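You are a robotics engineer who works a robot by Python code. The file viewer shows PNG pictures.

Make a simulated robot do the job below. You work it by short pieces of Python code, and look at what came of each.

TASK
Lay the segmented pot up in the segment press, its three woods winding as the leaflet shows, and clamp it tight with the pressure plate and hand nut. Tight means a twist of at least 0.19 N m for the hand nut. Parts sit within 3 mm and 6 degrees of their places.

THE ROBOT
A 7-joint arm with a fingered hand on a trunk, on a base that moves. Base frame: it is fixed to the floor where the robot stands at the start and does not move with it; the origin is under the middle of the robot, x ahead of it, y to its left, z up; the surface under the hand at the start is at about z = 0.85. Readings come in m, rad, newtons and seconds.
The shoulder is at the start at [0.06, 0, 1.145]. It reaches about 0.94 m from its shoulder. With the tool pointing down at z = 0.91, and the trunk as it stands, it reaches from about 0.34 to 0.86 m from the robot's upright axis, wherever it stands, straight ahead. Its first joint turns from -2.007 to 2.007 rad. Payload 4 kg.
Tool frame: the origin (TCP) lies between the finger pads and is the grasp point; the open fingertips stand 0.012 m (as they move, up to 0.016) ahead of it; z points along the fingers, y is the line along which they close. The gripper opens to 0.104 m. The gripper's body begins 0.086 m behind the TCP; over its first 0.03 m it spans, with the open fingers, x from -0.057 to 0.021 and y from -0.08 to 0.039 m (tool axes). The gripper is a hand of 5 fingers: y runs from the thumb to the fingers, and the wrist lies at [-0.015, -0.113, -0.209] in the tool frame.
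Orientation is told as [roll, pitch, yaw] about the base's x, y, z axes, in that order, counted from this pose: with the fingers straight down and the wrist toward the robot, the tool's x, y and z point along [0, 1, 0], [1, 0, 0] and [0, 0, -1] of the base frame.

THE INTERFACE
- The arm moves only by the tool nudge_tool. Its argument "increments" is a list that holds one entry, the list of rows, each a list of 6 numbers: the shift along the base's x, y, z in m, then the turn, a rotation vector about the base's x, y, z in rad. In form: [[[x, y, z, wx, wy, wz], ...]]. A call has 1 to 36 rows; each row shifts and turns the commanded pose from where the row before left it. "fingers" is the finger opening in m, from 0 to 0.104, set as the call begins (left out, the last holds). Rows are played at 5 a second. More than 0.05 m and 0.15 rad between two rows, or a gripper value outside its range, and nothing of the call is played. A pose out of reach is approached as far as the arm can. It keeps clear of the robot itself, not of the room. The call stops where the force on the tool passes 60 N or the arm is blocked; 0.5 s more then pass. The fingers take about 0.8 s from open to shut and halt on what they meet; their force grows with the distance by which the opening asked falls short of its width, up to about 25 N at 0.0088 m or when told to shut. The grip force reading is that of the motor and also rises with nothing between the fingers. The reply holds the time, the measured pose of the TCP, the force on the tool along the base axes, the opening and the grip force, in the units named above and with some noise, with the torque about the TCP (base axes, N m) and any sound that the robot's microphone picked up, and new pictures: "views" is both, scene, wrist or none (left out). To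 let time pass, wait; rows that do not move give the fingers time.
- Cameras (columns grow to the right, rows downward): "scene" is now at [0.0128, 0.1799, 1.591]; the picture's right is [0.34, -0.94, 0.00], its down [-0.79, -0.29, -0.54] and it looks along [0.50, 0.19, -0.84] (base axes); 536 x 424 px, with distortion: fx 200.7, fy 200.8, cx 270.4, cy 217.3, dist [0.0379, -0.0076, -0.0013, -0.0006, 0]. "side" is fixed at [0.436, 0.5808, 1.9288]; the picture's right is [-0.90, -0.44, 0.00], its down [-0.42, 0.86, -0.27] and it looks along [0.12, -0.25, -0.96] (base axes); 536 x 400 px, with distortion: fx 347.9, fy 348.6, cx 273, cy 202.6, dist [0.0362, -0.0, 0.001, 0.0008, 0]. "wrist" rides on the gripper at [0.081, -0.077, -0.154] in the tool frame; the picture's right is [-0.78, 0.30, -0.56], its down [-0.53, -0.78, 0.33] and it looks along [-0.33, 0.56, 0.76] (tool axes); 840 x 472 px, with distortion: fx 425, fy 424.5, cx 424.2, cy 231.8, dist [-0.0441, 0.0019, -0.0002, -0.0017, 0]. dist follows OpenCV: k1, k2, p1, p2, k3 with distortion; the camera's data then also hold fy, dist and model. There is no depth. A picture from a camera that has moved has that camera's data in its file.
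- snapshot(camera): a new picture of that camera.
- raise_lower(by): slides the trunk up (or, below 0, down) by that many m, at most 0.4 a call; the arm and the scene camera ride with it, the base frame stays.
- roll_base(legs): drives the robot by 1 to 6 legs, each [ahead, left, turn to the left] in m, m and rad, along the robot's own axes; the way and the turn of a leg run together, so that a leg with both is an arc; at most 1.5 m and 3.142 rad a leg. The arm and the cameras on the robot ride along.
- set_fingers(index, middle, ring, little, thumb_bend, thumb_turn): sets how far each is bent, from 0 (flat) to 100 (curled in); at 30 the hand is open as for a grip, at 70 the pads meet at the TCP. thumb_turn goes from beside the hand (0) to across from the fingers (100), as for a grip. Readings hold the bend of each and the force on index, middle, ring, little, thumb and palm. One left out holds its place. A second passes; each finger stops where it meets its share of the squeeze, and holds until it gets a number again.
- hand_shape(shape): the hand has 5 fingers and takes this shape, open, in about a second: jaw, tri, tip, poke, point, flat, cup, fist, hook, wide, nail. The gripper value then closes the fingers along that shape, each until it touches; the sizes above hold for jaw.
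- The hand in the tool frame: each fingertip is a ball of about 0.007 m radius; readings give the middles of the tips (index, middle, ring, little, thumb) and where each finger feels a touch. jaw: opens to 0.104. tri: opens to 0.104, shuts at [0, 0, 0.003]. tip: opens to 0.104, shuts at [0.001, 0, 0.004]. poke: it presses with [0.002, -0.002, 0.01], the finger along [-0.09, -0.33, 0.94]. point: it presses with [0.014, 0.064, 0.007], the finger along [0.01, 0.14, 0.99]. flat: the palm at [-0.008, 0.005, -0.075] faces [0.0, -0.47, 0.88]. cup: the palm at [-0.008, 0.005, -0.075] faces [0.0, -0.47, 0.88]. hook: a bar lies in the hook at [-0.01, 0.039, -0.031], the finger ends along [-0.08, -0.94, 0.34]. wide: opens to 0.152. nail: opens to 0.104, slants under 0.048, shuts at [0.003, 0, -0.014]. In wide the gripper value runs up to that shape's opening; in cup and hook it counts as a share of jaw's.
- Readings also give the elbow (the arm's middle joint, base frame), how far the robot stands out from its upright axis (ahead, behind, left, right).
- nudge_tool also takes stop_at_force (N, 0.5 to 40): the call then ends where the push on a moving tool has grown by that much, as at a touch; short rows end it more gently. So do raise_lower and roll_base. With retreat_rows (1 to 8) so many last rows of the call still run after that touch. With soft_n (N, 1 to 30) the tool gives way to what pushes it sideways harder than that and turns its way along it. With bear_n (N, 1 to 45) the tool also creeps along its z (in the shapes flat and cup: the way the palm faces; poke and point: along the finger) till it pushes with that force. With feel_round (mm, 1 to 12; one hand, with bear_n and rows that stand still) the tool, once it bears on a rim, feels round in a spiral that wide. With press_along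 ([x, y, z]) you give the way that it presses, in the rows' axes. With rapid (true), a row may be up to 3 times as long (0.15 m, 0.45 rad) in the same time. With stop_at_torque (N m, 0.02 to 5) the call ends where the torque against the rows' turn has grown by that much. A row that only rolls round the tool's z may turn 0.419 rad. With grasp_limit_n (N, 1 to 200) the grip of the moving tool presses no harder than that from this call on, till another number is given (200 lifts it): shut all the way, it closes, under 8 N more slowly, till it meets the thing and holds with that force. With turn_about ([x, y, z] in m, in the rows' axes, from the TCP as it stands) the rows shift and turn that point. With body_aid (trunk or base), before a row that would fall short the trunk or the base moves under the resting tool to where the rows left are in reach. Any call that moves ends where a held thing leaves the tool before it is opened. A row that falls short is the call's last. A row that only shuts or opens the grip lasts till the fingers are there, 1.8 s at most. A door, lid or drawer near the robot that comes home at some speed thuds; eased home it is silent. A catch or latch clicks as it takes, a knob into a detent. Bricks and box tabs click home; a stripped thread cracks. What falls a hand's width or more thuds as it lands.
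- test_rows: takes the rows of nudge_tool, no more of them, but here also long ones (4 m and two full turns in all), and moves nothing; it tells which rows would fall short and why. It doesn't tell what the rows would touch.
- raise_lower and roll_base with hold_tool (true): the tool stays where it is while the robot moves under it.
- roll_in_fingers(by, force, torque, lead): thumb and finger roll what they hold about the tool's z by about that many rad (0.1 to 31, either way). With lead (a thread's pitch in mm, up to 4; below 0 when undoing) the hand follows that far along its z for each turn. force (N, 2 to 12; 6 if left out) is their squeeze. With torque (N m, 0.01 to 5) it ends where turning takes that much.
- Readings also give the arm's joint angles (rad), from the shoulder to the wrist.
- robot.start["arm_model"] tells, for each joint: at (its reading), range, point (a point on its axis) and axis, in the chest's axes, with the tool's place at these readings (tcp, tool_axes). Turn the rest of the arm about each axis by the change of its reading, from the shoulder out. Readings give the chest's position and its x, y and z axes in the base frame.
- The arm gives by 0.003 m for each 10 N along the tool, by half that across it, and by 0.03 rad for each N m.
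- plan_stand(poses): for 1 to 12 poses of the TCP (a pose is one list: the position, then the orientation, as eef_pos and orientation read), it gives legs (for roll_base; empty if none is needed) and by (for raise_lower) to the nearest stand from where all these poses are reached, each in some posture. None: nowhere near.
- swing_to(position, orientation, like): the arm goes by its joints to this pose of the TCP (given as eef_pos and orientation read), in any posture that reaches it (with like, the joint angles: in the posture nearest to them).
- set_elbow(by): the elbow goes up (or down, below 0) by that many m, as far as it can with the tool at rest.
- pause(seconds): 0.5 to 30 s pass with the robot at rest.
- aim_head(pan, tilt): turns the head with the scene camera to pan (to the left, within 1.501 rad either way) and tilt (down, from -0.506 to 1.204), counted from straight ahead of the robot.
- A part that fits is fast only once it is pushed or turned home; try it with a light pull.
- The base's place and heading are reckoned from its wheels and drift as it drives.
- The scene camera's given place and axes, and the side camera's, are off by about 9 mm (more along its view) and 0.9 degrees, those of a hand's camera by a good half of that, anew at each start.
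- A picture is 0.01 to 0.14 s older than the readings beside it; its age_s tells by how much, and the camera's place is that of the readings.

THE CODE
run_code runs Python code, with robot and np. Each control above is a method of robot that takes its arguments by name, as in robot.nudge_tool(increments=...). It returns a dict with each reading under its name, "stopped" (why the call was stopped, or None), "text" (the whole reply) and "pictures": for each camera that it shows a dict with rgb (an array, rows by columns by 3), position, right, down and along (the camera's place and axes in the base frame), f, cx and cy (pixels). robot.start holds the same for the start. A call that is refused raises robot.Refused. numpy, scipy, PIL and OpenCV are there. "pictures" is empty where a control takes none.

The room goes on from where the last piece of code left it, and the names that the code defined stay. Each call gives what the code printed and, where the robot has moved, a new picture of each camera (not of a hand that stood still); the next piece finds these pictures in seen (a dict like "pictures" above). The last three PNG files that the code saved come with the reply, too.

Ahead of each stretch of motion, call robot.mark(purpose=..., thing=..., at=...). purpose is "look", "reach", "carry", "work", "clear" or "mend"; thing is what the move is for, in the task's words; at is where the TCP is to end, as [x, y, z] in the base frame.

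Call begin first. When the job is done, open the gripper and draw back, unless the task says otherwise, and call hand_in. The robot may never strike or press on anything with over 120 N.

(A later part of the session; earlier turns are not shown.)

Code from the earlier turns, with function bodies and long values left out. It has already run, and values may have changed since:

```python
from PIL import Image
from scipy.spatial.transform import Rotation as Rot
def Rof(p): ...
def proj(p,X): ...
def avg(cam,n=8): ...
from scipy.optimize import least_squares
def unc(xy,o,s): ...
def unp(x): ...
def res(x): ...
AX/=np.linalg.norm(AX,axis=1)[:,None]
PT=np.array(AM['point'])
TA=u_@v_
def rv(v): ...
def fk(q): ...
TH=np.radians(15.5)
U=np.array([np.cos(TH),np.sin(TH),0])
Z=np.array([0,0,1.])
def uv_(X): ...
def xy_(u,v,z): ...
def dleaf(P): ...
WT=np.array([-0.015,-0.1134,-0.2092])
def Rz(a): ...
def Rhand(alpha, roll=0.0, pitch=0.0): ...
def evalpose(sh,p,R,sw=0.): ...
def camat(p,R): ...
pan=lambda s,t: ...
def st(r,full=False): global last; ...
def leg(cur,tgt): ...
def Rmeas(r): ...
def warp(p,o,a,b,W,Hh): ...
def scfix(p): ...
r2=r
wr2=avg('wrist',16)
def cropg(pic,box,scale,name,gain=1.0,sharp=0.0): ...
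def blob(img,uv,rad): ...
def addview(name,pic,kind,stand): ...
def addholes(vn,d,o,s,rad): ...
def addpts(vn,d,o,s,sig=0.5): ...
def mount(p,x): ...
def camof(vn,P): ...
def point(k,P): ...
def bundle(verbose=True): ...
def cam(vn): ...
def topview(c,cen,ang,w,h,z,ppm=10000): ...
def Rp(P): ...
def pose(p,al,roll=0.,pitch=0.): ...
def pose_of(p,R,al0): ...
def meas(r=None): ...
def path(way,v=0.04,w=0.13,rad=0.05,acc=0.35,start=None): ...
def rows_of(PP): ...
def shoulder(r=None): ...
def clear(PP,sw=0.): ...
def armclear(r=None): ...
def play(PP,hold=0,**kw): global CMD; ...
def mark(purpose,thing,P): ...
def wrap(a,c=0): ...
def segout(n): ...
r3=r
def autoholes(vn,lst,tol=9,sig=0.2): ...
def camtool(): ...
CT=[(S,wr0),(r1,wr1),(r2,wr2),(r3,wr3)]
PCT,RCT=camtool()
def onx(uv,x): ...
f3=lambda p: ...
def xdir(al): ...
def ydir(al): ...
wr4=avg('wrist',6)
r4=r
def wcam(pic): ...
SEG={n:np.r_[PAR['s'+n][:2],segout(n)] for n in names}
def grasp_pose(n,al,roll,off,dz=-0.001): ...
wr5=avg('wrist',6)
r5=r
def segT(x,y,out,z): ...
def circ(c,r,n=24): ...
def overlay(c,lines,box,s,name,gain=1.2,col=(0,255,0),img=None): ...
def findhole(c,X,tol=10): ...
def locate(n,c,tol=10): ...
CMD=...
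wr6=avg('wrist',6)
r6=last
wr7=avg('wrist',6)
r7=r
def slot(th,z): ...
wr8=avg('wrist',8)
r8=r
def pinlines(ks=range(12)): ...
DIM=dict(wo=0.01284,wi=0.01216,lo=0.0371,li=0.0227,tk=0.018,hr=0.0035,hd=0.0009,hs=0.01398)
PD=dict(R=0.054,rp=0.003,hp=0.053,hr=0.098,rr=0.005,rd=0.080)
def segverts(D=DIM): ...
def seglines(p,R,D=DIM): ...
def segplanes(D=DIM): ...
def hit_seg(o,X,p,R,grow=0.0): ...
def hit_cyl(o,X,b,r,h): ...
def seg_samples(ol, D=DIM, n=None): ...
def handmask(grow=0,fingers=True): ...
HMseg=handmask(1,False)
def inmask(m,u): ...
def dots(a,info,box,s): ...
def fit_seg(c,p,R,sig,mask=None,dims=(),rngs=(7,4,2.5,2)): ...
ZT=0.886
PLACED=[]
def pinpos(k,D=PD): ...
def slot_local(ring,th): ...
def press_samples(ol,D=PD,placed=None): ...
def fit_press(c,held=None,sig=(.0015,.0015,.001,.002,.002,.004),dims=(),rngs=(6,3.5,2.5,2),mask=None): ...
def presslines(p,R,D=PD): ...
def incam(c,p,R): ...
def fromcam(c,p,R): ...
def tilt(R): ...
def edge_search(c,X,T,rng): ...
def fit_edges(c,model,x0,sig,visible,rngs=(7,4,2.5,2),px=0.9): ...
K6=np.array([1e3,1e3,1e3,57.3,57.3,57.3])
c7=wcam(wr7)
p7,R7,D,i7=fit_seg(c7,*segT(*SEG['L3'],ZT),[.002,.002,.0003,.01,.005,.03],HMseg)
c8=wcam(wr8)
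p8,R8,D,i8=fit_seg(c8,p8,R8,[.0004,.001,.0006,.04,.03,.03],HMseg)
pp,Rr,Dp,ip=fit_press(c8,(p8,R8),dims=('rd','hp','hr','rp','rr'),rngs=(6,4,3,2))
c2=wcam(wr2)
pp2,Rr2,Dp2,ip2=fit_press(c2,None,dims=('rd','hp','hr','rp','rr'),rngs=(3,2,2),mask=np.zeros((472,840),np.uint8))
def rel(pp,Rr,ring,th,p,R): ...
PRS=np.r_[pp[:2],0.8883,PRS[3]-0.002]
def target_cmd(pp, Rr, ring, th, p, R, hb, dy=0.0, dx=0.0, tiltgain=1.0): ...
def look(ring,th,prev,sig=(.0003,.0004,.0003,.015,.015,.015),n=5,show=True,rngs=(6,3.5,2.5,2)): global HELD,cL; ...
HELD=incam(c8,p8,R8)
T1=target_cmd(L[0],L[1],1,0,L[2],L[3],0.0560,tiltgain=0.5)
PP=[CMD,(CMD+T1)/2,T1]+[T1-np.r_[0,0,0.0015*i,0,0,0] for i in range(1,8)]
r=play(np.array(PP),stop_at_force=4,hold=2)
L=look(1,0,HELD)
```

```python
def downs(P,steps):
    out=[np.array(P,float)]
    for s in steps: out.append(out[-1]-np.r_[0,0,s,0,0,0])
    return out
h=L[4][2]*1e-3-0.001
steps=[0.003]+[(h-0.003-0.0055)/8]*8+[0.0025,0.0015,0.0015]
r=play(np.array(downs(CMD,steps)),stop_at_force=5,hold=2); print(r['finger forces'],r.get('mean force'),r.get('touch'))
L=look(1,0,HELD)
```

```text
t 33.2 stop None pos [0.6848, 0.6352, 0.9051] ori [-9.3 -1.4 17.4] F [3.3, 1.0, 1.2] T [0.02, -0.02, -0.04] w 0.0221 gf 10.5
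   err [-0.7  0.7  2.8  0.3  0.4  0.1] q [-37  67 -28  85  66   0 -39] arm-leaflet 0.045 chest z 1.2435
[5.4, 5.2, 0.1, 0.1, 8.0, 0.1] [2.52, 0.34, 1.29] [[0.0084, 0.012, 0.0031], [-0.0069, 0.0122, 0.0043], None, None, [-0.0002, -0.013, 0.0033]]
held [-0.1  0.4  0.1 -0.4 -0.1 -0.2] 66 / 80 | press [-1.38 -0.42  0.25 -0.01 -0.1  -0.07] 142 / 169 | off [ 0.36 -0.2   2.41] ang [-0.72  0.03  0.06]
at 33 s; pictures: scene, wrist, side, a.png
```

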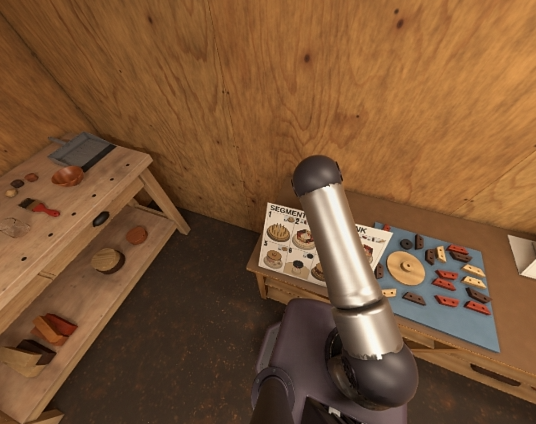

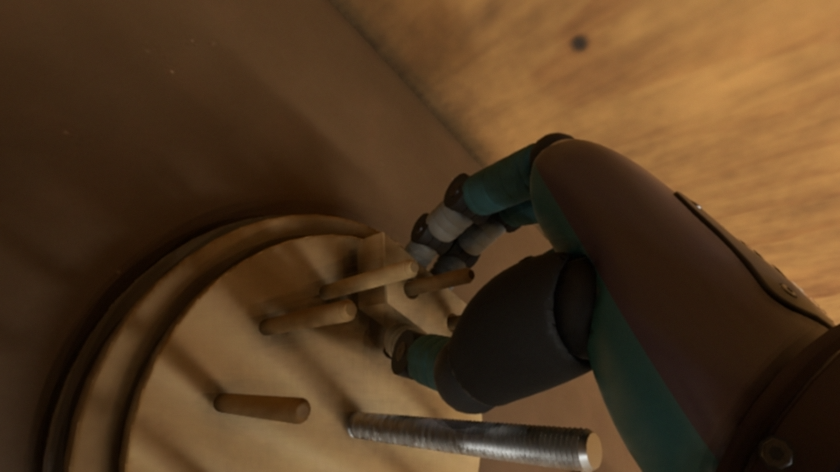

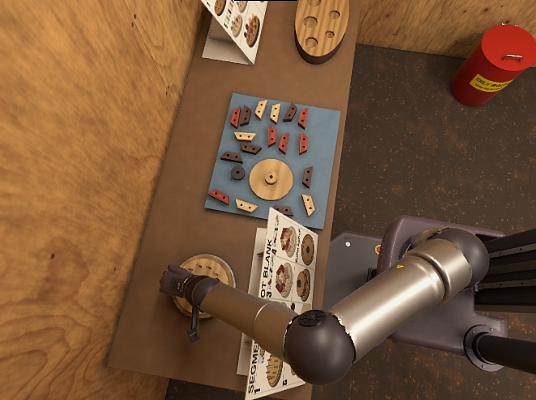

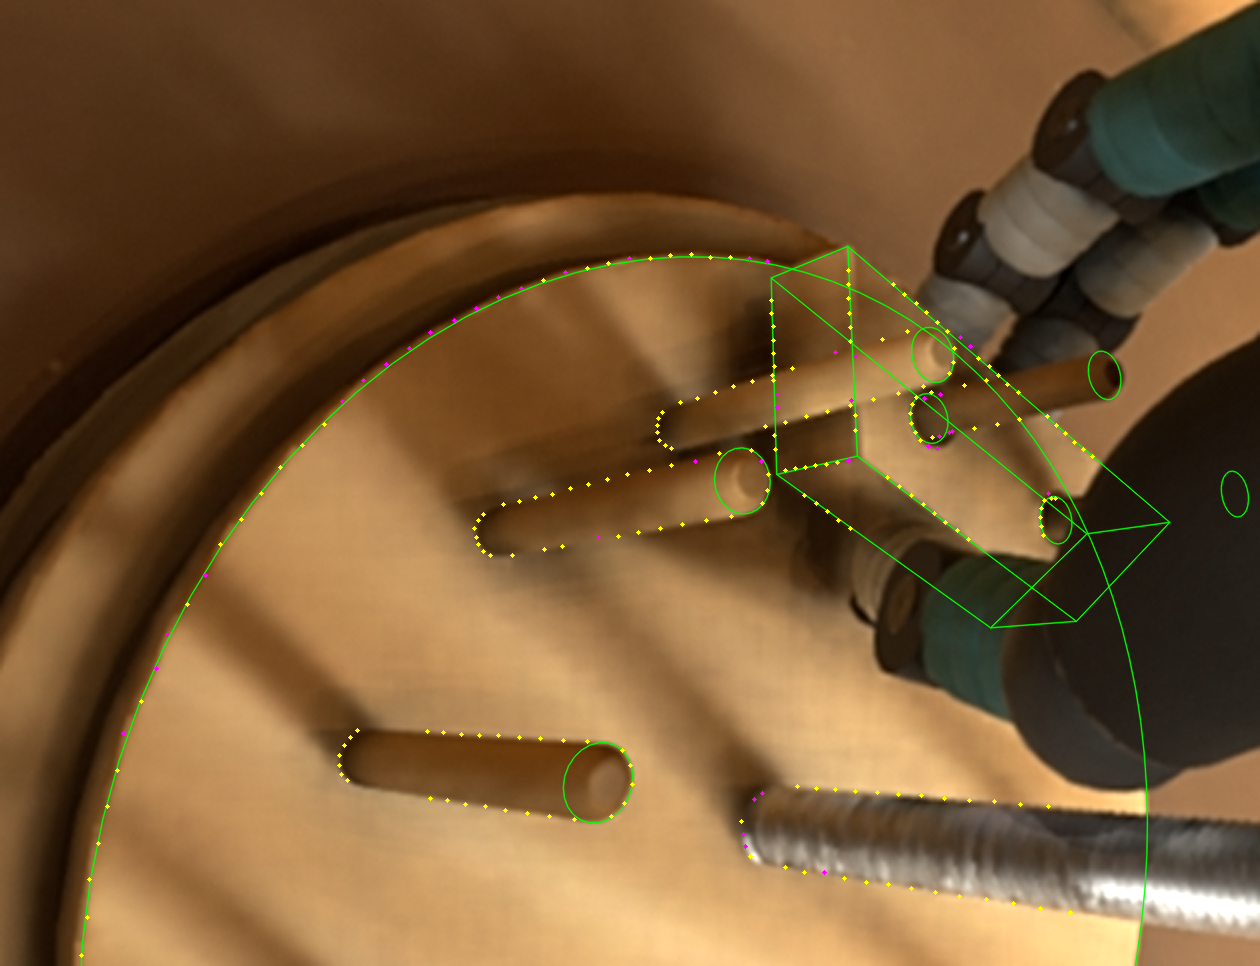

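```python
CH=np.array(last['chest position']); CR=np.array(last['chest axes']).T
def ik(P,sw,br):
    p=CR.T@(P[:3]-CH); R=CR.T@Rp(P); w=p+R@WT; sh=PT[1]; d=w-sh; L=np.linalg.norm(d)
    if L>0.698: return None
    n=d/L; up=Z-n*n[2]; up/=np.linalg.norm(up); side=np.cross(up,n)
    e=sh+d/2+np.sqrt(0.35**2-L*L/4)*(up*np.cos(sw)+side*np.sin(sw)); ue=(e-sh)/0.35
    q=np.array([-np.arctan2(ue[1],ue[0]),np.arccos(ue[2]),0,2*np.arccos(L/0.7),0,0,0.])
    f=least_squares(lambda a:fk(np.r_[q[:2],a,q[3:]])[2][5]-w,[0.]); q[2]=f.x[0]
    _,_,_,ax=fk(q); hz=R@TA.T@AX[6]; q[5]=br*np.arccos(np.clip(ax[4]@hz,-1,1)); a5=np.cross(ax[4],hz)*br; q[4]=np.arctan2(np.cross(ax[5],a5)@ax[4],ax[5]@a5)
    _,Rc,_,ax=fk(q); q[6]=Rot.from_matrix(R@Rc.T).as_rotvec()@ax[6]
    return np.degrees(q)
def swivel(r=None):
    r=r or last; sh=shoulder(r); w=np.array(r['eef_pos'])+Rmeas(r)@WT; n=(w-sh)/np.linalg.norm(w-sh); up=Z-n*n[2]; up/=np.linalg.norm(up); e=np.array(r['elbow'])-sh
    return np.degrees(np.arctan2(e@np.cross(up,n),e@up))
print(swivel(),np.round(ik(meas(),np.radians(swivel()),1)),np.round(np.degrees(last['joint angles'])),[round(swivel(x)) for x in (r2,r3,r4,r5,r7,r8)])
def place_pose(ring,th,typ,hb=0.0,al=None):
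    roll,off=(10,0.005) if typ=='TI' else (-10,0.0)
    ps,Rs=slot_local(ring,th); a=th+np.degrees(PRS[3]-TH)+(180 if typ=='TI' else 0)
    if al is not None: a=wrap(a,al)
    p=PRS[:3]+Rz(PRS[3])@(ps*[1,1,0])+Z*(hb+0.0155)
    return pose(p+xdir(a)*off,a,roll)
PLAN=[('D1',1,60,'TI'),('R1',1,120,'TO'),('L5',1,180,'TI'),('D3',1,240,'TI'),('R2',1,300,'TO'),
      ('L6',2,30,'TI'),('D5',2,90,'TI'),('R6',2,150,'TI'),('L4',2,210,'TI'),('D6',2,270,'TO'),('R3',2,330,'TI'),
      ('R5',3,0,'TI'),('L2',3,60,'TO'),('D4',3,120,'TI'),('R4',3,180,'TI'),('L1',3,240,'TO'),('D2',3,300,'TI')]
def pick_pose(n,typ,al=None):
    a=(SEG[n][2]+(180 if typ=='TI' else 0))%360
    if al is not None: a=wrap(a,al)
    roll,off=(10,0.005) if typ=='TI' else (-10,0.0)
    return pose(np.r_[SEG[n][:2],0.8833]+xdir(a)*off,a,roll)
def fmt(P):
    o=[]
    for sw in(-25,0,25):
        q=ik(P,np.radians(sw),1); o.append('  --far--   ' if q is None else '%4d%4d%5d'%tuple(q[4:]))
    return 'a%3d cl%4d |'%(P[3]%360,1000*evalpose(shoulder(),P[:3],Rp(P))[0])+' |'.join(o)
for n,rg,th,typ in PLAN: print(n,typ,fmt(pick_pose(n,typ)),' -> ',rg,'%3d'%th,fmt(place_pose(rg,th,typ,0.018*(rg-1))))
```

```text
26.082128600933572 [-37.  67. -28.  85. -35.   0.  62.] [-37.  67. -28.  85.  66.   0. -39.] [0, 21, 18, 19, 18, 42]
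D1 TI a178 cl 235 |   4  12  -63 |  62  20 -101 |  90  33 -108  ->  1  60 a239 cl  63 |  38   5 -102 |  88  21 -134 | 104  37 -130
R1 TO a181 cl 231 |  15  46  -64 |  45  50  -71 |  71  55  -76  ->  1 120 a119 cl   8 | -85  58  153 | -63  42  148 | -29  29  128
L5 TI a 81 cl  62 | -67  70  136 | -43  56  126 | -13  48  108  ->  1 180 a359 cl 107 |  -8  87 -167 |  14  87 -178 |  36  92  172
D3 TI a 86 cl 107 | -76  63  113 | -51  51  105 | -20  43   91  ->  1 240 a 59 cl 102 | -40  92  148 | -18  87  139 |   4  86  129
R2 TO a179 cl 310 |  23  38  -88 |  55  47 -104 |  80  60 -110  ->  1 300 a299 cl  73 |   3  92 -115 |  27  93 -119 |  51  96 -123
L6 TI a205 cl  48 | 137  24  126 | 124  41  154 | 124  60  170  ->  2  30 a209 cl  63 |-114  15   78 | 164   4  177 | 113  18 -112
D5 TI a273 cl  42 |  13  39 -150 |  46  49 -174 |  69  65  173  ->  2  90 a269 cl  50 |  26  29 -115 |  62  40 -135 |  85  56 -141
R6 TI a252 cl 108 |  21  41 -125 |  53  50 -141 |  77  63 -148  ->  2 150 a329 cl 115 |   4  72 -147 |  29  76 -159 |  52  84 -169
L4 TI a 95 cl 123 | -79  58  102 | -53  46   95 | -21  39   81  ->  2 210 a 29 cl 116 | -24  95  170 |  -2  93  160 |  19  95  150
D6 TO a179 cl 138 |  79  15 -146 |  95  36 -148 | 105  56 -142  ->  2 270 a269 cl  88 |  13  61  -99 |  40  67 -111 |  64  76 -119
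R3 TI a186 cl 176 |  93  11 -174 | 102  30 -166 | 111  49 -158  ->  2 330 a149 cl  81 | -85  53  102 | -61  38   96 | -25  28   76
R5 TI a190 cl 177 |  53  10 -127 |  88  27 -144 | 103  44 -141  ->  3   0 a179 cl  77 | -98  35   89 | -79  19   88 |  -3   6   30
L2 TO a179 cl 306 |  20  40  -77 |  52  47  -90 |  78  57  -96  ->  3  60 a 59 cl  97 | -49  96  162 | -26  92  156 |  -2  90  149
D4 TI a268 cl 185 |  10  74 -135 |  35  77 -143 |  60  83 -148  ->  3 120 a299 cl  64 |  15  53 -129 |  44  60 -144 |  68  72 -153
R4 TI a359 cl 193 | -37  94  152 | -14  90  144 |   8  89  134  ->  3 180 a359 cl 122 |  -8  89 -166 |  14  89 -177 |  36  94  172
L1 TO a172 cl 286 |  18  37  -66 |  51  43  -79 |  77  52  -84  ->  3 240 a239 cl  31 |  25  32  -87 |  59  44 -107 |  82  60 -114
D2 TI a165 cl 242 |  76   1 -135 |  99  17 -139 | 109  33 -130  ->  3 300 a119 cl 108 | -69  71  114 | -45  59  105 | -16  52   91
at 33 s; pictures: none, as the robot has not moved
```

```python
PRS[:2]+=np.array([-0.0009,-0.0003])
def simq(PP):
    t=robot.test_rows(increments=[rows_of(PP)])['text'].split('\n'); return t[0] if t[0].startswith('every') else '\n'.join(t)
def release(P_next,thing_next,via=(),open_w=0.033,zup=1.015,v=0.04):
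    A_=CMD.copy(); A_[2]=zup
    P1=path([A_],v=0.03,acc=0.3)
    PP=path([A_+np.r_[0,0,0.02,0,0,0]]+list(via)+[P_next],rad=0.025 if not via else 0.03,v=v)
    return PP
gap=(SEG['R1'][:2]+SEG['D1'][:2])/2; ug=uv_(np.r_[gap,0])[0]
Hd=pose(xy_(ug-0.0235,-0.138,0.925),180,0)
def path2(way,rads,**kw):
    # as path(), with one corner radius for each waypoint
    global _r
    W=[np.array(CMD if kw.get('start') is None else kw['start'],float)]+[np.array(x,float) for x in way]; v=kw.get('v',0.04); w=kw.get('w',0.13); acc=kw.get('acc',0.35)
    D=[W[0]]; tt=np.linspace(0,1,20)[1:]
    for i in range(1,len(W)-1):
        la=max(np.linalg.norm(W[i][:3]-W[i-1][:3]),1e-6); lb=max(np.linalg.norm(W[i+1][:3]-W[i][:3]),1e-6); ra,rb=(rads[i-1],)*2 if np.isscalar(rads[i-1]) else rads[i-1]
        A=W[i]+(W[i-1]-W[i])*min(0.5,ra/la); B=W[i]+(W[i+1]-W[i])*min(0.5,rb/lb); d0=D[-1]
        D+=[d0+(A-d0)*t for t in tt]; D+=[(1-t)**2*A+2*t*(1-t)*W[i]+t*t*B for t in tt]
    d0=D[-1]; D+=[d0+(W[-1]-d0)*t for t in tt]; D=np.array(D)
    s=np.r_[0,np.cumsum([max(np.linalg.norm(D[i,:3]-D[i+1,:3])/v,np.radians(np.linalg.norm(D[i,3:]-D[i+1,3:]))/w)+1e-9 for i in range(len(D)-1)])]
    n=max(1,int(np.ceil(s[-1])))
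    while True:
        sp=np.minimum(1,acc*np.minimum(np.arange(1,n+1),np.arange(n,0,-1)))
        if sp.sum()>=s[-1]: break
        n+=1
    ss=np.r_[0,np.cumsum(sp)]*s[-1]/sp.sum()
    return np.array([np.interp(ss,s,D[:,k]) for k in range(6)]).T
def at_z(P,z): Q=np.array(P,float); Q[2]=z; return Q
mark('clear','light segment, ring 1',at_z(CMD,1.01))
r=play(np.array([CMD,at_z(CMD,CMD[2]-0.001)]),hold=1,fingers=0.033); print(r['finger forces'],r['fingertips'])
PP=path2([at_z(CMD,1.04),pose(xy_(0.82,0.10,1.03),180,5),at_z(Hd,0.98),Hd],[(0.035,0.06),0.1,0.04],acc=0.25)
print(len(PP),clear(PP),simq(PP))
cR=wcam(avg('wrist',3)); p,R=fromcam(cR,*HELD); p,R,D,i1=fit_seg(cR,p,R,[.001,.001,.002,.02,.02,.02],HMseg); print(i1['x']*K6)
```

```text
t 34.2 stop None pos [0.6851, 0.6339, 0.9033] ori [-9.3 -1.3 17.4] F [0.4, 0.3, 3.6] T [-0.04, -0.02, 0.01] w 0.0312 gf 0.1
   err [-0.4 -0.6  2.   0.3  0.4  0.1] q [-37  67 -28  85  66   0 -39] arm-leaflet 0.044 chest z 1.2436
[0.0, 0.1, 3.5, 0.1, 0.1, 0.1] [[0.0092, 0.0216, 0.0039], [-0.0081, 0.0225, 0.0039], [-0.025, -0.0049, -0.0641], [-0.0375, -0.0071, -0.0691], [-0.0009, -0.0226, 0.003]]
23 [ 0.052  0.61  35.693] every row is in reach
[ 0.1374  0.4789 -0.319  -0.2252  0.0721 -0.2125]
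at 34 s; pictures: scene, wrist, side
```

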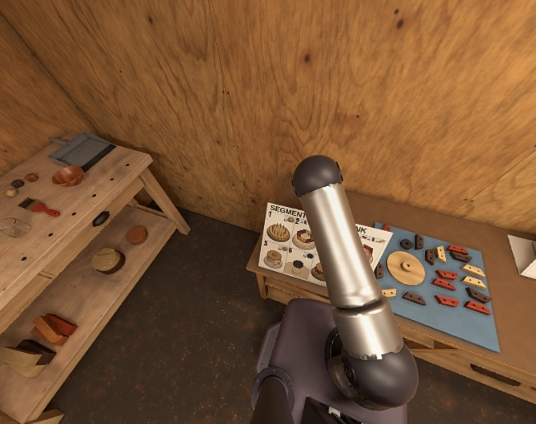

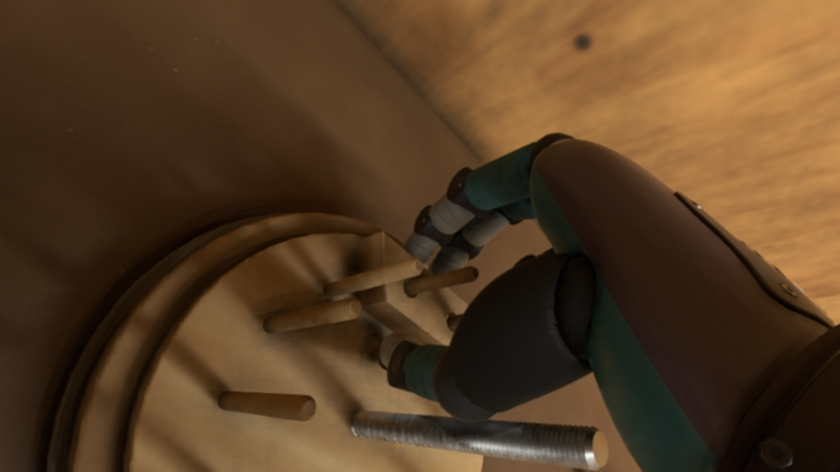

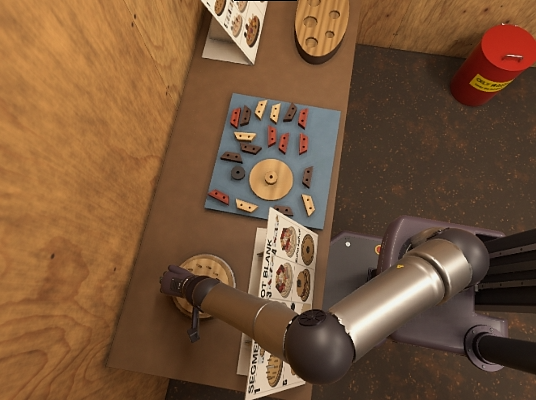

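```python
PLACED.append((1,0))
mark('reach','dark segment, ring 1',Hd)
r=play(PP); print(swivel())
def locate(n,c,mask=None,sig=(.003,.003,.0003,.003,.003,.05),rngs=(7,4,2.5,2)):
    p,R,D,info=fit_seg(c,*segT(*SEG[n],ZT),sig,mask,rngs=rngs)
    new=np.r_[p[:2],wrap(np.degrees(np.arctan2(R[1,1],R[0,1])-TH),SEG[n][2])]; ok=info['good']>0.6*info['n'] and info['good']>35
    print(n,'moved',np.round((new-SEG[n])*[1e3,1e3,1],1),info['good'],'/',info['n'],'OK' if ok else 'DOUBT')
    if ok: SEG[n]=new
    return ok,p,R,info
HMopen=handmask(6)
c=wcam(avg('wrist',5)); box=(280,150,540,400); a=None
for n in ('D1','R1','L1'):
    ok,p,R,info=locate(n,c,HMopen); a=dots(overlay(c,seglines(p,R),box,4,None,1.4,img=a),info,box,4)
Image.fromarray(a).save('a.png')
cropg(avg('side',5),(160,245,245,330),9,'b.png',1.2,0.3);
```

```text
t 39.9 stop None pos [0.7643, 0.068, 0.9267] ori [-0.3  0.1 15.9] F [-0.1, -0.7, 0.6] T [-0.01, 0.0, 0.01] w 0.033 gf 0.1
   err [-0.3 -0.8  1.7  0.4  0.3  0.1] q [ 35  73 -25  60  78  45 -95] arm-leaflet 0.23 chest z 1.2438
23.941113019366668
D1 moved [0.9 0.9 0.7] 82 / 89 OK
R1 moved [ 1.7  0.9 -0.3] 85 / 102 OK
L1 moved [0.6 0.1 0. ] 94 / 115 OK
at 40 s; pictures: scene, wrist, side, a.png, b.png
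```

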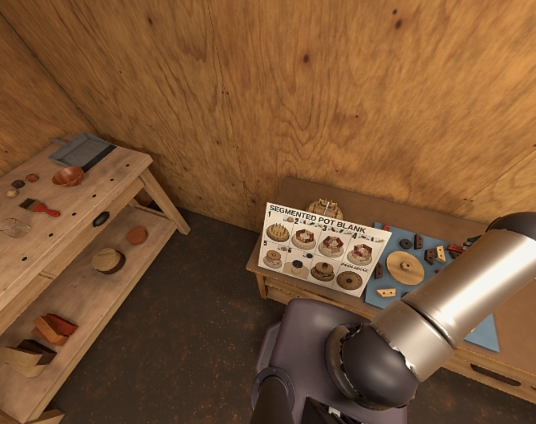

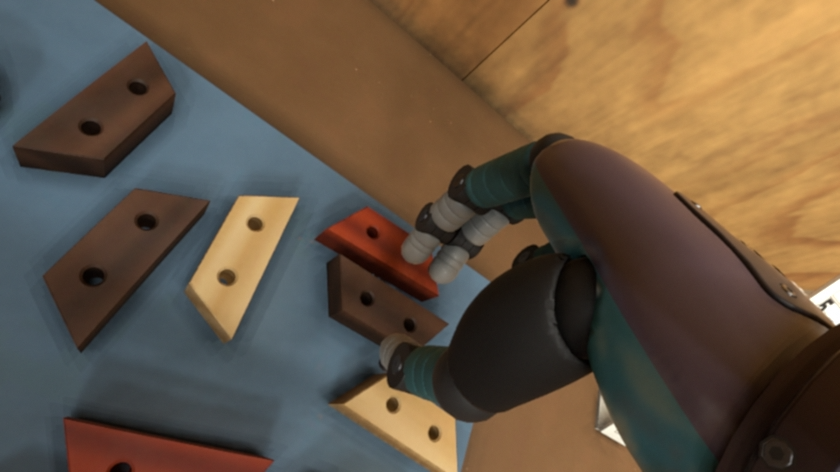

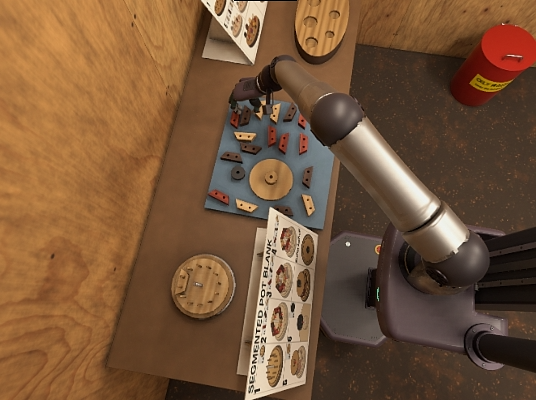

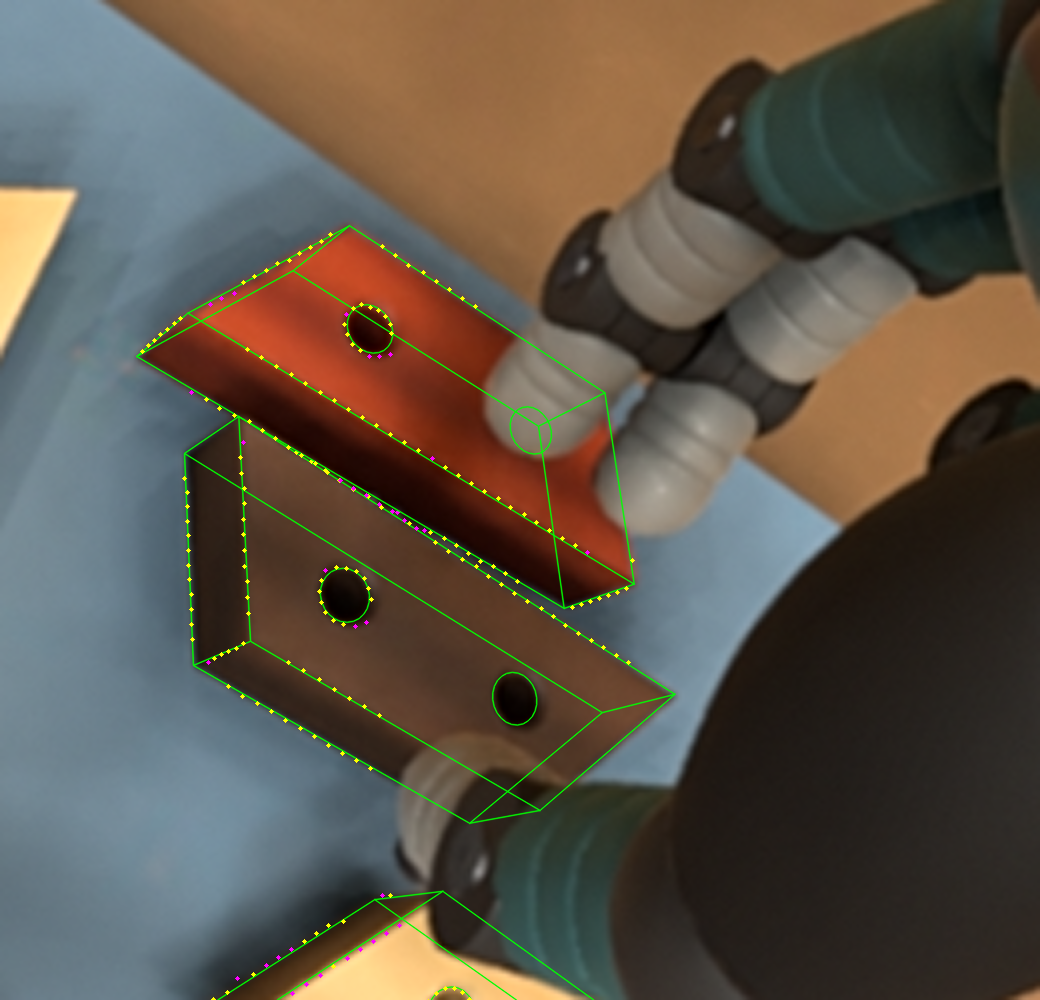

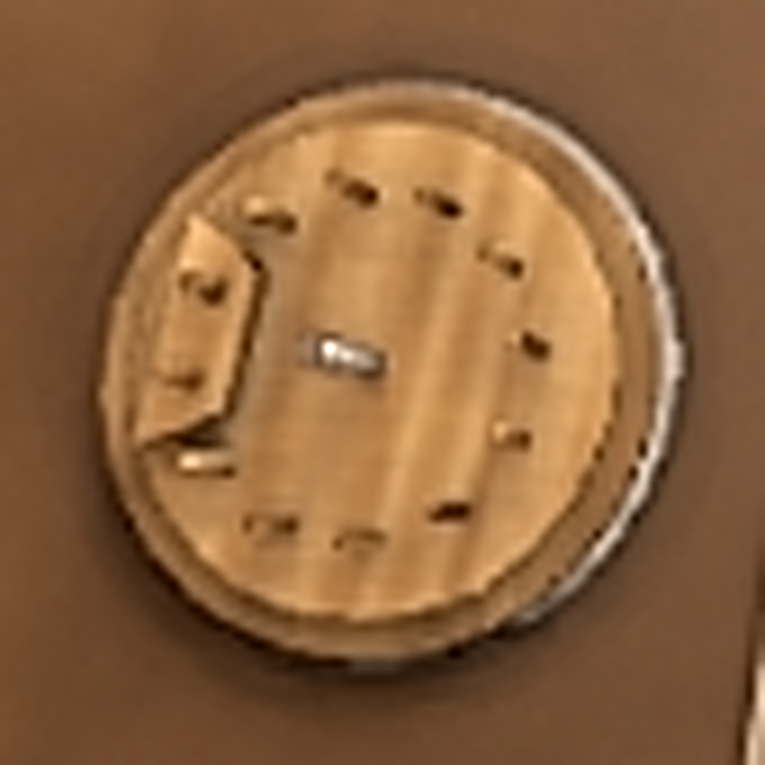

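```python
CT+=[(r4,wr4),(r5,wr5),(r6,wr6),(r7,wr7),(r8,wr8)]
def addCT(c_raw=None):
    global PCT,RCT
    CT.append((last,{k:v for k,v in (c_raw or robot.snapshot(camera='wrist')['pictures']['wrist']).items() if k!='rgb'})); PCT,RCT=camtool()
addCT(); print(PCT)
def tcp_cam(c): R=Rof(c)@RCT.T; return pose_of(c['position']-R@PCT,R,CMD[3])
def relocate_all(c,skip=(),mask=None):
    for n in SEG:
        if n in skip or n in USED: continue
        p,R=segT(*SEG[n],ZT); u=proj(c,p+segverts()@R.T)
        if (p-c['position'])@c['along']>0.08 and np.linalg.norm(p-c['position'])<0.33 and u[:,0].min()>5 and u[:,1].min()>5 and u[:,1].max()<467 and not inmask(HMopen,u).any(): locate(n,c,HMopen)
USED=['L3']
relocate_all(c,skip=('D1','R1','L1'))
m=tcp_cam(c); print(m,meas(),CMD)
def segpts(n): p,R=segT(*SEG[n],ZT); return uv_(p+segverts()@R.T)[:,:2]
print(segpts('R1'),segpts('D1'),segpts('L1'))
ug=(segpts('R1')[:2,0].mean()+segpts('D1')[:2,0].mean())/2; print('gap middle',ug,segpts('R1')[:2,0].mean()-segpts('D1')[:2,0].mean())
OFF=np.r_[(CMD-m)[:3],0,0,0]
T=pose(xy_(ug-0.0235+0.0005,-0.137,0.8965),180.5,0)+OFF
mark('work','red segment, to make room',T)
PP=list(path([at_z(T,T[2]+0.004)],v=0.01,acc=0.5))+downs(at_z(T,T[2]+0.004),[0.0015]*4)[1:]
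r=play(np.array(PP),stop_at_force=2.0); print(r['finger forces'],r.get('touch'),r['fingertips'])
c=wcam(avg('wrist',4)); print(uv_(tcp_cam(c)[:3]))
```

```text
[ 0.0764 -0.0753 -0.1517]
L4 moved [0.5 1.2 0. ] 116 / 124 OK
D3 moved [ 0.4  1.8 -0.3] 108 / 135 OK
D4 moved [0.7 0.5 0. ] 113 / 139 OK
[  0.7644   0.0681   0.9279 180.363    0.2255   0.0762] [  0.7643   0.068    0.9267 180.4285   0.2865   0.0573] [  0.7646   0.0688   0.925  180.       0.       0.    ]
[[ 0.7863 -0.1709]
 [ 0.7842 -0.0965]
 [ 0.8094 -0.1101]
 [ 0.8107 -0.1559]] [[ 0.7757 -0.1086]
 [ 0.7749 -0.183 ]
 [ 0.7502 -0.1684]
 [ 0.7506 -0.1226]] [[ 0.7026 -0.2156]
 [ 0.712  -0.1418]
 [ 0.7348 -0.1591]
 [ 0.729  -0.2045]]
gap middle 0.7802406058994142 0.009957828238603805
t 42.4 stop stopped in row 8: the force on the tool changed by as much as was asked; the commanded pose now lies on the row's line, as far along as the tool got pos [0.7664, 0.0716, 0.8961] ori [-0.3  0.1 15.9] F [-0.5, -1.1, 0.3] T [0.02, -0.02, 0.04] w 0.0337 gf 0.0
t: 42.4
   err [-0.1  0.5  4.5 -0.1  0.3  0.1] q [ 36  76 -23  58  79  43 -97] arm-leaflet 0.22 chest z 1.2438
[0.1, 0.0, 0.1, 0.0, 0.0, 0.1] None [[0.0082, 0.0233, 0.0046], [-0.0093, 0.0225, 0.0037], [-0.0242, -0.0074, -0.057], [-0.0371, -0.008, -0.062], [0.0004, -0.0238, 0.0036]]
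[ 0.7566 -0.1356  0.8962]
at 42 s; pictures: scene, wrist, side
```

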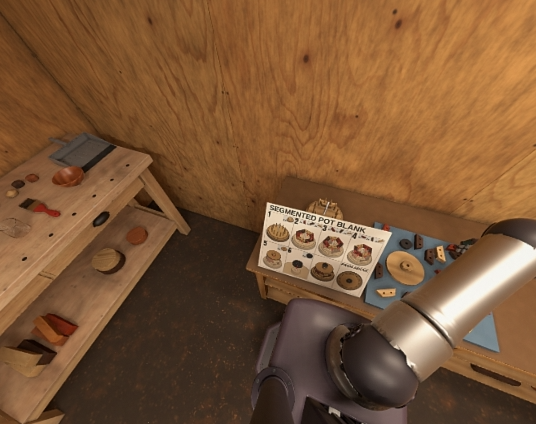

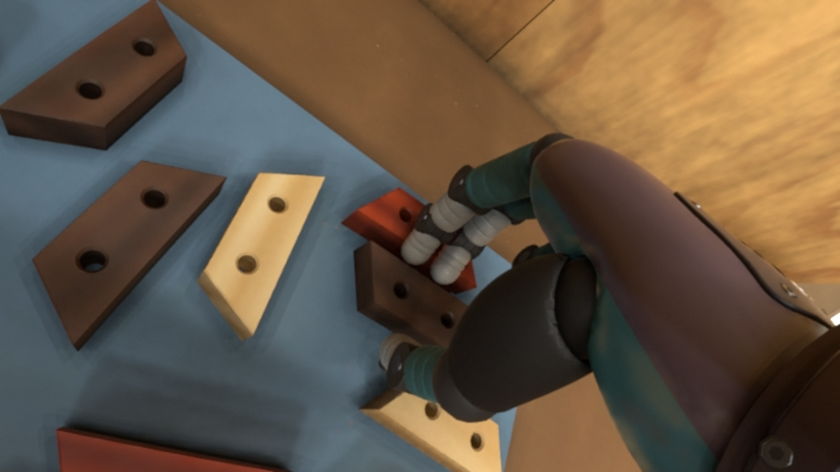

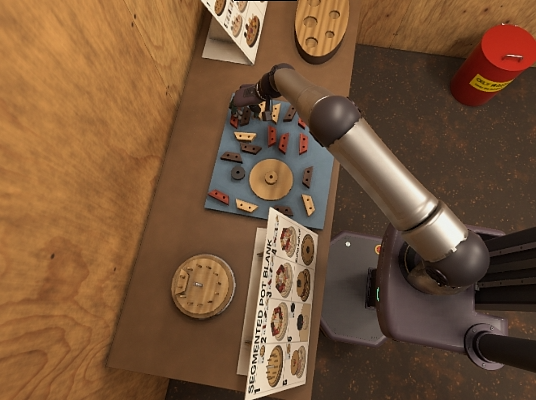

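```python
PP=[CMD]+[CMD+np.r_[U*du*1e-3+Z*dz*1e-3,0,0,0] for du,dz in [(1.5,-0.8),(3.5,-1.8),(6,-2.8),(9,-3.2),(11.5,-3.2)]]
r=play(np.array(PP),stop_at_force=8); print(r['finger forces'],r.get('touch'))
c=wcam(avg('wrist',5)); print(uv_(tcp_cam(c)[:3]))
SEG['R1'][:2]+=U[:2]*0.008
a=None
for n in ('D1','R1'):
    ok,p,R,info=locate(n,c,HMopen,rngs=(10,6,3,2)); a=dots(overlay(c,seglines(p,R),box,4,None,1.4,img=a),info,box,4)
Image.fromarray(a).save('a.png'); print(segpts('R1'),segpts('D1'))
```

```text
t 44.0 stop None pos [0.7753, 0.0745, 0.8952] ori [-0.2 -0.1 15.9] F [-0.9, 0.6, 3.1] T [-0.04, -0.08, -0.02] w 0.0328 gf 0.1
   err [-2.2 -0.2  2.3 -0.1 -0.1 -0.1] q [ 36  78 -23  55  78  43 -94] arm-leaflet 0.212 chest z 1.2438
[0.7, 2.6, 0.0, 0.1, 0.4, 0.1] [[0.0071, 0.028, 0.0085], [-0.0117, 0.0281, 0.0073], None, None, [-0.0004, -0.0189, 0.0076]]
[ 0.7673 -0.1344  0.8938]
D1 moved [ 0.7  1.2 -1.5] 63 / 64 OK
R1 moved [-2.1  1.1  0.2] 14 / 23 DOUBT
[[ 0.7943 -0.1709]
 [ 0.7922 -0.0965]
 [ 0.8174 -0.1101]
 [ 0.8187 -0.1559]] [[ 0.7776 -0.1079]
 [ 0.7749 -0.1823]
 [ 0.7505 -0.1671]
 [ 0.7522 -0.1213]]
at 44 s; pictures: scene, wrist, side, a.png
```

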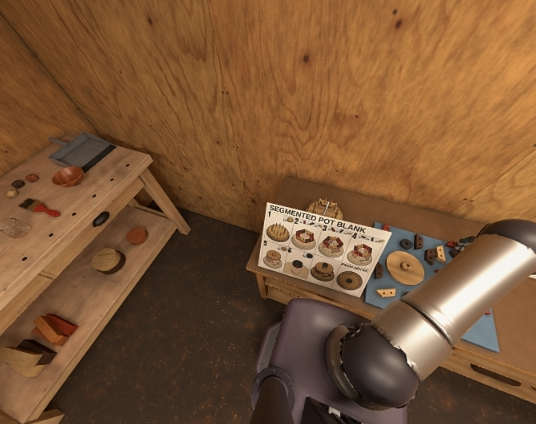

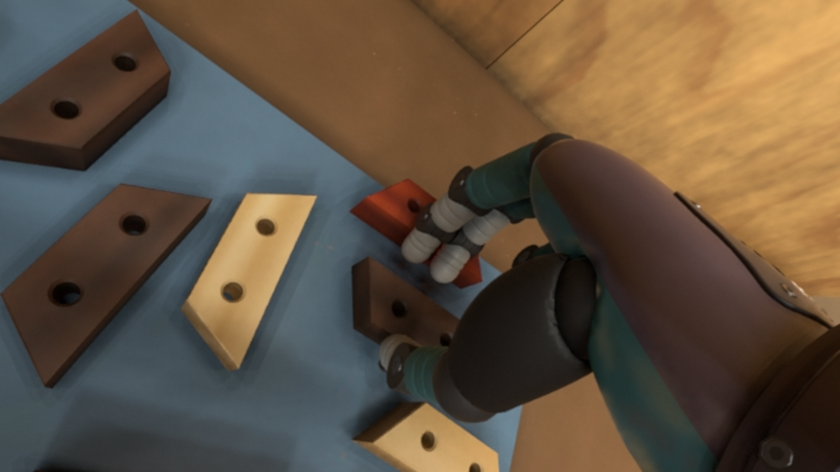

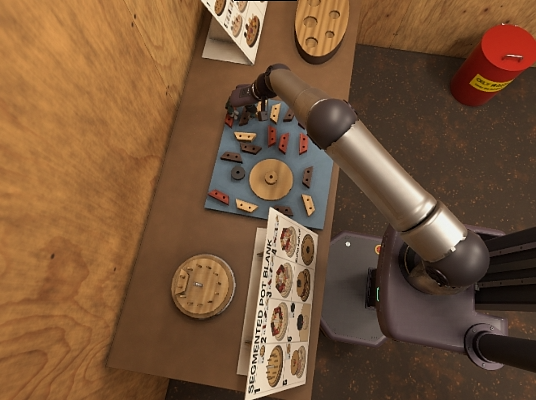

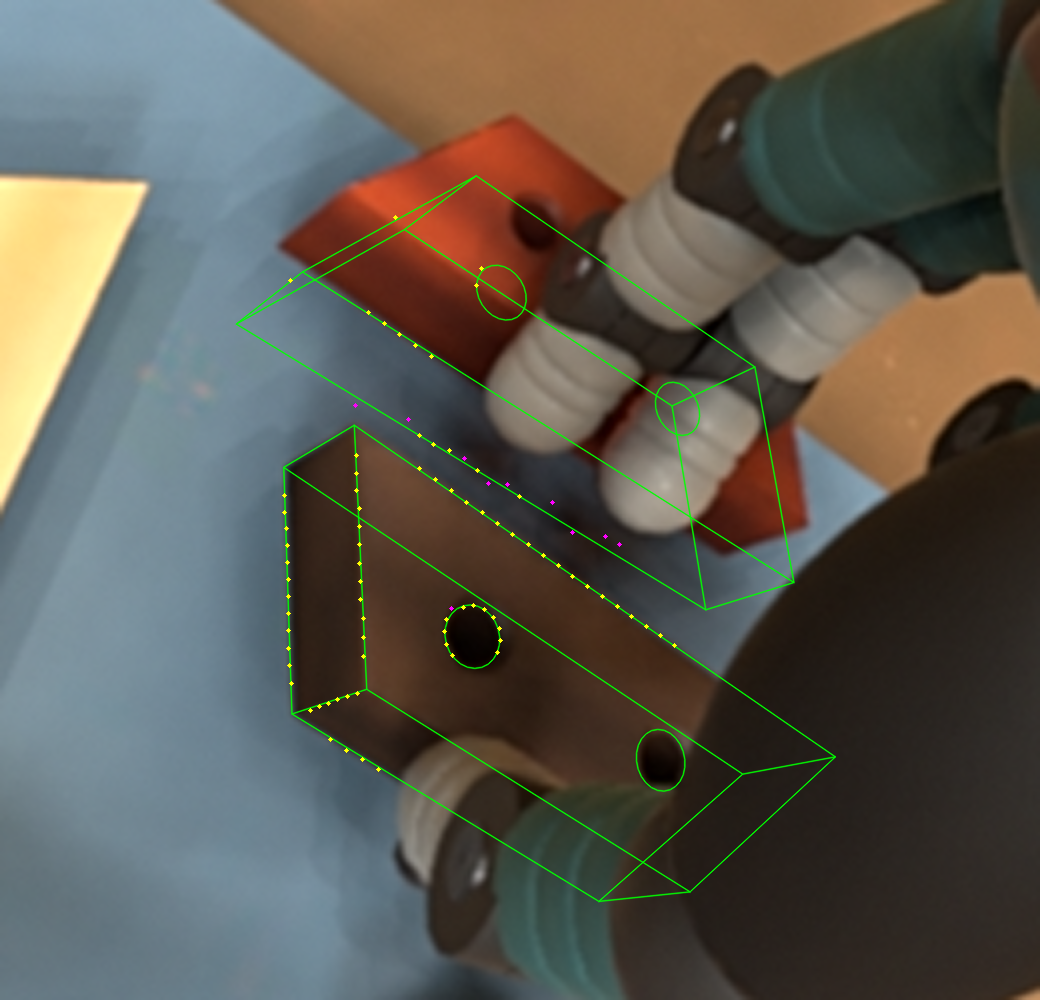

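```python
def pnp(c,pairs,p,R,sig=(.05,.05,.05,.6,.6,.6)):
    sig=np.array(sig)
    f=least_squares(lambda x:np.r_[(proj(c,p+x[:3]+np.array([a for a,b in pairs])@(R@rv(x[3:])).T)-np.array([b for a,b in pairs])).ravel(),x/sig],np.zeros(6),x_scale=0.01)
    print('pnp res',np.round(f.fun[:-6],1)); return p+f.x[:3],R@rv(f.x[3:])
v=segverts(); f4=lambda q:unc(q,box[:2],4); dz=Z*0.018
p,R=segT(*SEG['R1'],ZT)
p,R=pnp(c,[(v[1],f4((350,187))),(v[1]-dz,f4((279,245))),(v[2],f4((516,114))),(np.array([0.014,0,-0.0006]),f4((537,221))),(v[0],f4((807,523))),(v[0]-dz,f4((722,553)))],p,R)
print(uv_(p),tilt(R),np.degrees(np.arctan2(R[1,1],R[0,1])-TH))
p,R,D,info=fit_seg(c,p,R,[.003,.003,.003,.05,.05,.05],HMopen,rngs=(4,3,2)); print(uv_(p),tilt(R),np.degrees(np.arctan2(R[1,1],R[0,1])-TH),info['good'],info['n'])
Image.fromarray(dots(overlay(c,seglines(p,R),box,4,None,1.6),info,box,4)).save('a.png')
cropg(avg('side',5),(210,80,290,150),10,'b.png',1.2,0.3);
```

```text
pnp res [-0.2 -0.   0.3 -0.3 -0.1 -0.2 -0.1  0.7  0.4 -0.3 -0.3  0.1]
[ 0.8158 -0.1327  0.8852] [0.57 1.2 ] -180.9399196746795
[ 0.8146 -0.1318  0.8863] [0.91 1.4 ] -180.48428605084254 41 47
at 44 s; pictures: a.png, b.png
```

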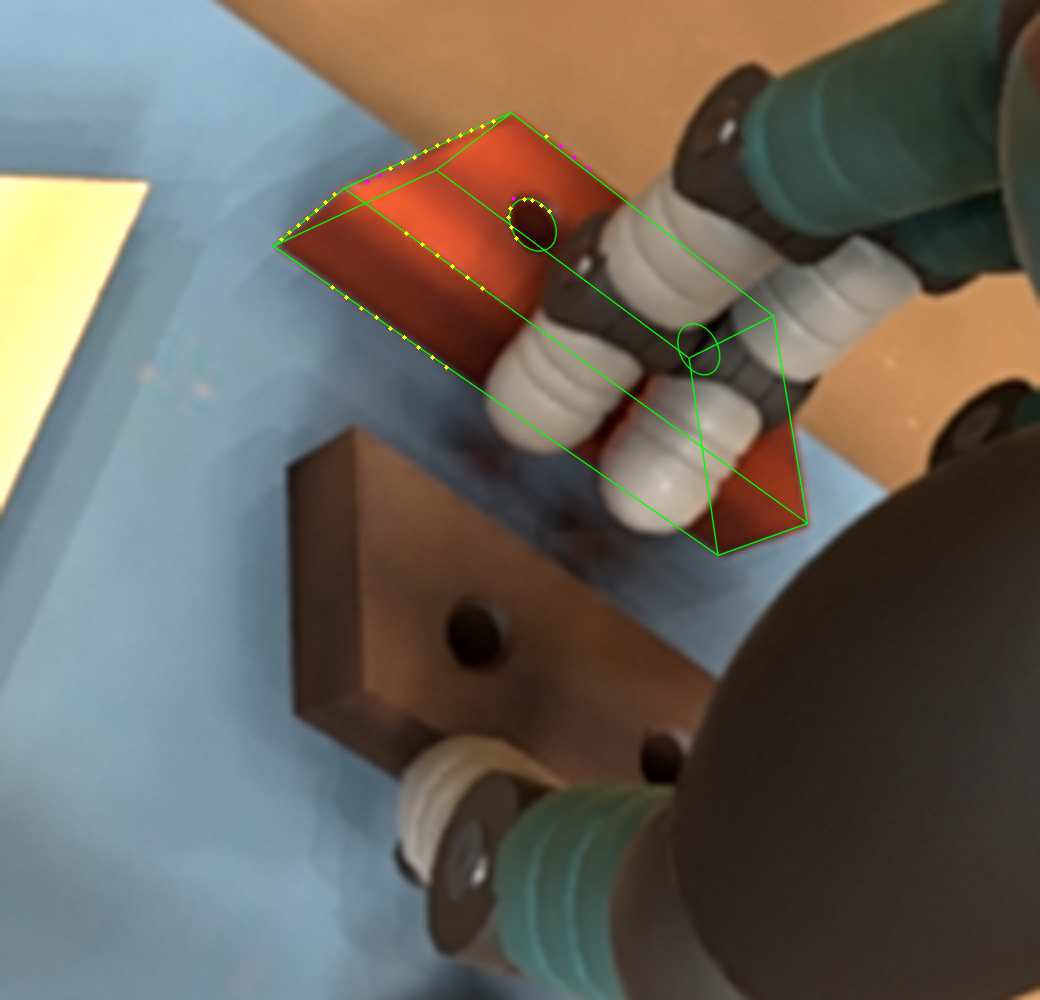

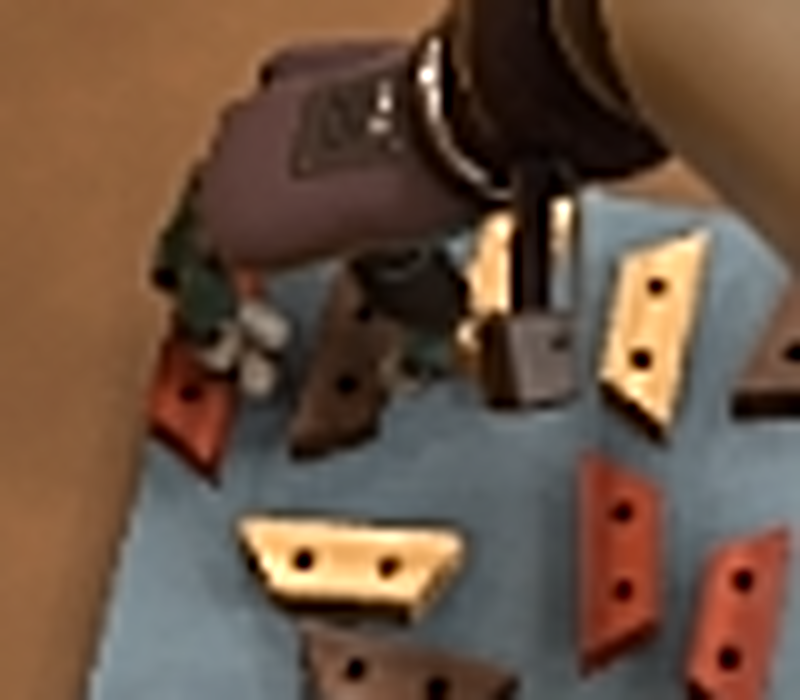

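```python
SEG['R1']=np.r_[p[:2],179.4]
def gpose(n,typ,roll,off,al=None,dy=0.0):
    a=(SEG[n][2]+(180 if typ=='TI' else 0)); a=wrap(a,CMD[3] if al is None else al)
    return pose(np.r_[SEG[n][:2],0.8835 if roll else 0.8827]+xdir(a)*off+ydir(a)*dy,a,roll)
def corrected(T,c):
    m=tcp_cam(c); return T+np.r_[(CMD-m)[:3],0,0,0]
def descend(T,c,force=4,**kw):
    Tc=corrected(T,c); h=CMD[2]-Tc[2]
    W1=at_z(Tc,Tc[2]+min(0.016,h*0.75))
    PP=list(path2([W1,at_z(Tc,Tc[2]+0.002)],[0.003],v=0.006,w=0.07,acc=0.6))+[Tc]
    r=play(np.array(PP),stop_at_force=force,**kw); print('   ',r['finger forces']); return r
def heldtool(): p,R=HELD; return np.round((PCT+RCT@p)*1e3,1),np.round(np.degrees(Rot.from_matrix(RCT@R).as_euler('xyz')),1)
def close_on(n,T):
    global HELD,cG
    c=wcam(avg('wrist',3)); ok,p,R,info=locate(n,c,HMopen); m=tcp_cam(c); d=(T[:3]-m[:3]); print('   off target',np.round(d*1e3,1))
    if not ok or np.linalg.norm(d)>0.005: 
        Image.fromarray(dots(overlay(c,seglines(p,R),(300,170,540,410),4,None,1.5),info,(300,170,540,410),4)).save('a.png'); return False
    d=np.where(np.abs(d)>0.0007,d,0)
    r=play(np.array([CMD,CMD+np.r_[d,0,0,0]]),hold=2,fingers=0.0,grasp_limit_n=10); print('   ',r['finger forces'])
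    cG=c=wcam(avg('wrist',5)); addCT()
    p,R,D,info=fit_seg(c,*segT(*SEG[n],ZT),[.002,.002,.0004,.012,.006,.04],HMseg); HELD=incam(c,p,R)
    print('   in hand',np.round(info['x']*K6,1),info['good'],'/',info['n'],heldtool())
    Image.fromarray(dots(overlay(c,seglines(p,R),(320,190,520,390),4,None,1.5),info,(320,190,520,390),4)).save('a.png')
    return min(r['finger forces'][0],r['finger forces'][1])>1 and 0.018<r['gripper_width']<0.027 and info['good']>0.6*info['n']
print(heldtool())
CMD=meas(); CMD[2]-=0.002
T=gpose('D1','TI',10,0.005); mark('reach','dark segment, ring 1',T)
c=wcam(avg('wrist',3))
Tc=corrected(T,c); print(T,Tc,CMD)
PP=np.array([CMD,at_z(CMD+(Tc-CMD)*0.5,CMD[2]+0.0005),at_z(Tc,CMD[2]-0.001)]+[at_z(Tc,z) for z in np.linspace(CMD[2]-0.001,Tc[2],5)[1:]])
r=play(PP,stop_at_force=5); print(r['finger forces'])
if not r['stopped']: print(close_on('D1',T))
```

```text
(array([-6.1,  0.6, -3. ]), array([ 177.6,   -9.3, -178. ]))
[  0.773    0.0694   0.8835 177.8659  10.       0.    ] [  0.773    0.0684   0.8829 177.8659  10.       0.    ] [  0.7753   0.0745   0.8932 180.3708   0.1719  -0.0573]
t 46.4 stop stopped in row 6: the force on the tool changed by as much as was asked; the commanded pose now lies on the row's line, as far along as the tool got pos [0.7745, 0.0672, 0.8868] ori [-10.3  -0.2  13.7] F [-0.6, -0.8, -0.2] T [0.03, -0.03, 0.0] w 0.034 gf 0.0
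t: 46.4
   err [ 1.5 -1.2  3.9  0.3  0.3 -0.2] q [  34   75  -20   63   85   30 -107] arm-leaflet 0.203 chest z 1.2437
[0.1, 0.6, 0.0, 0.0, 0.1, 0.0]
at 46 s; pictures: scene, wrist, side
```

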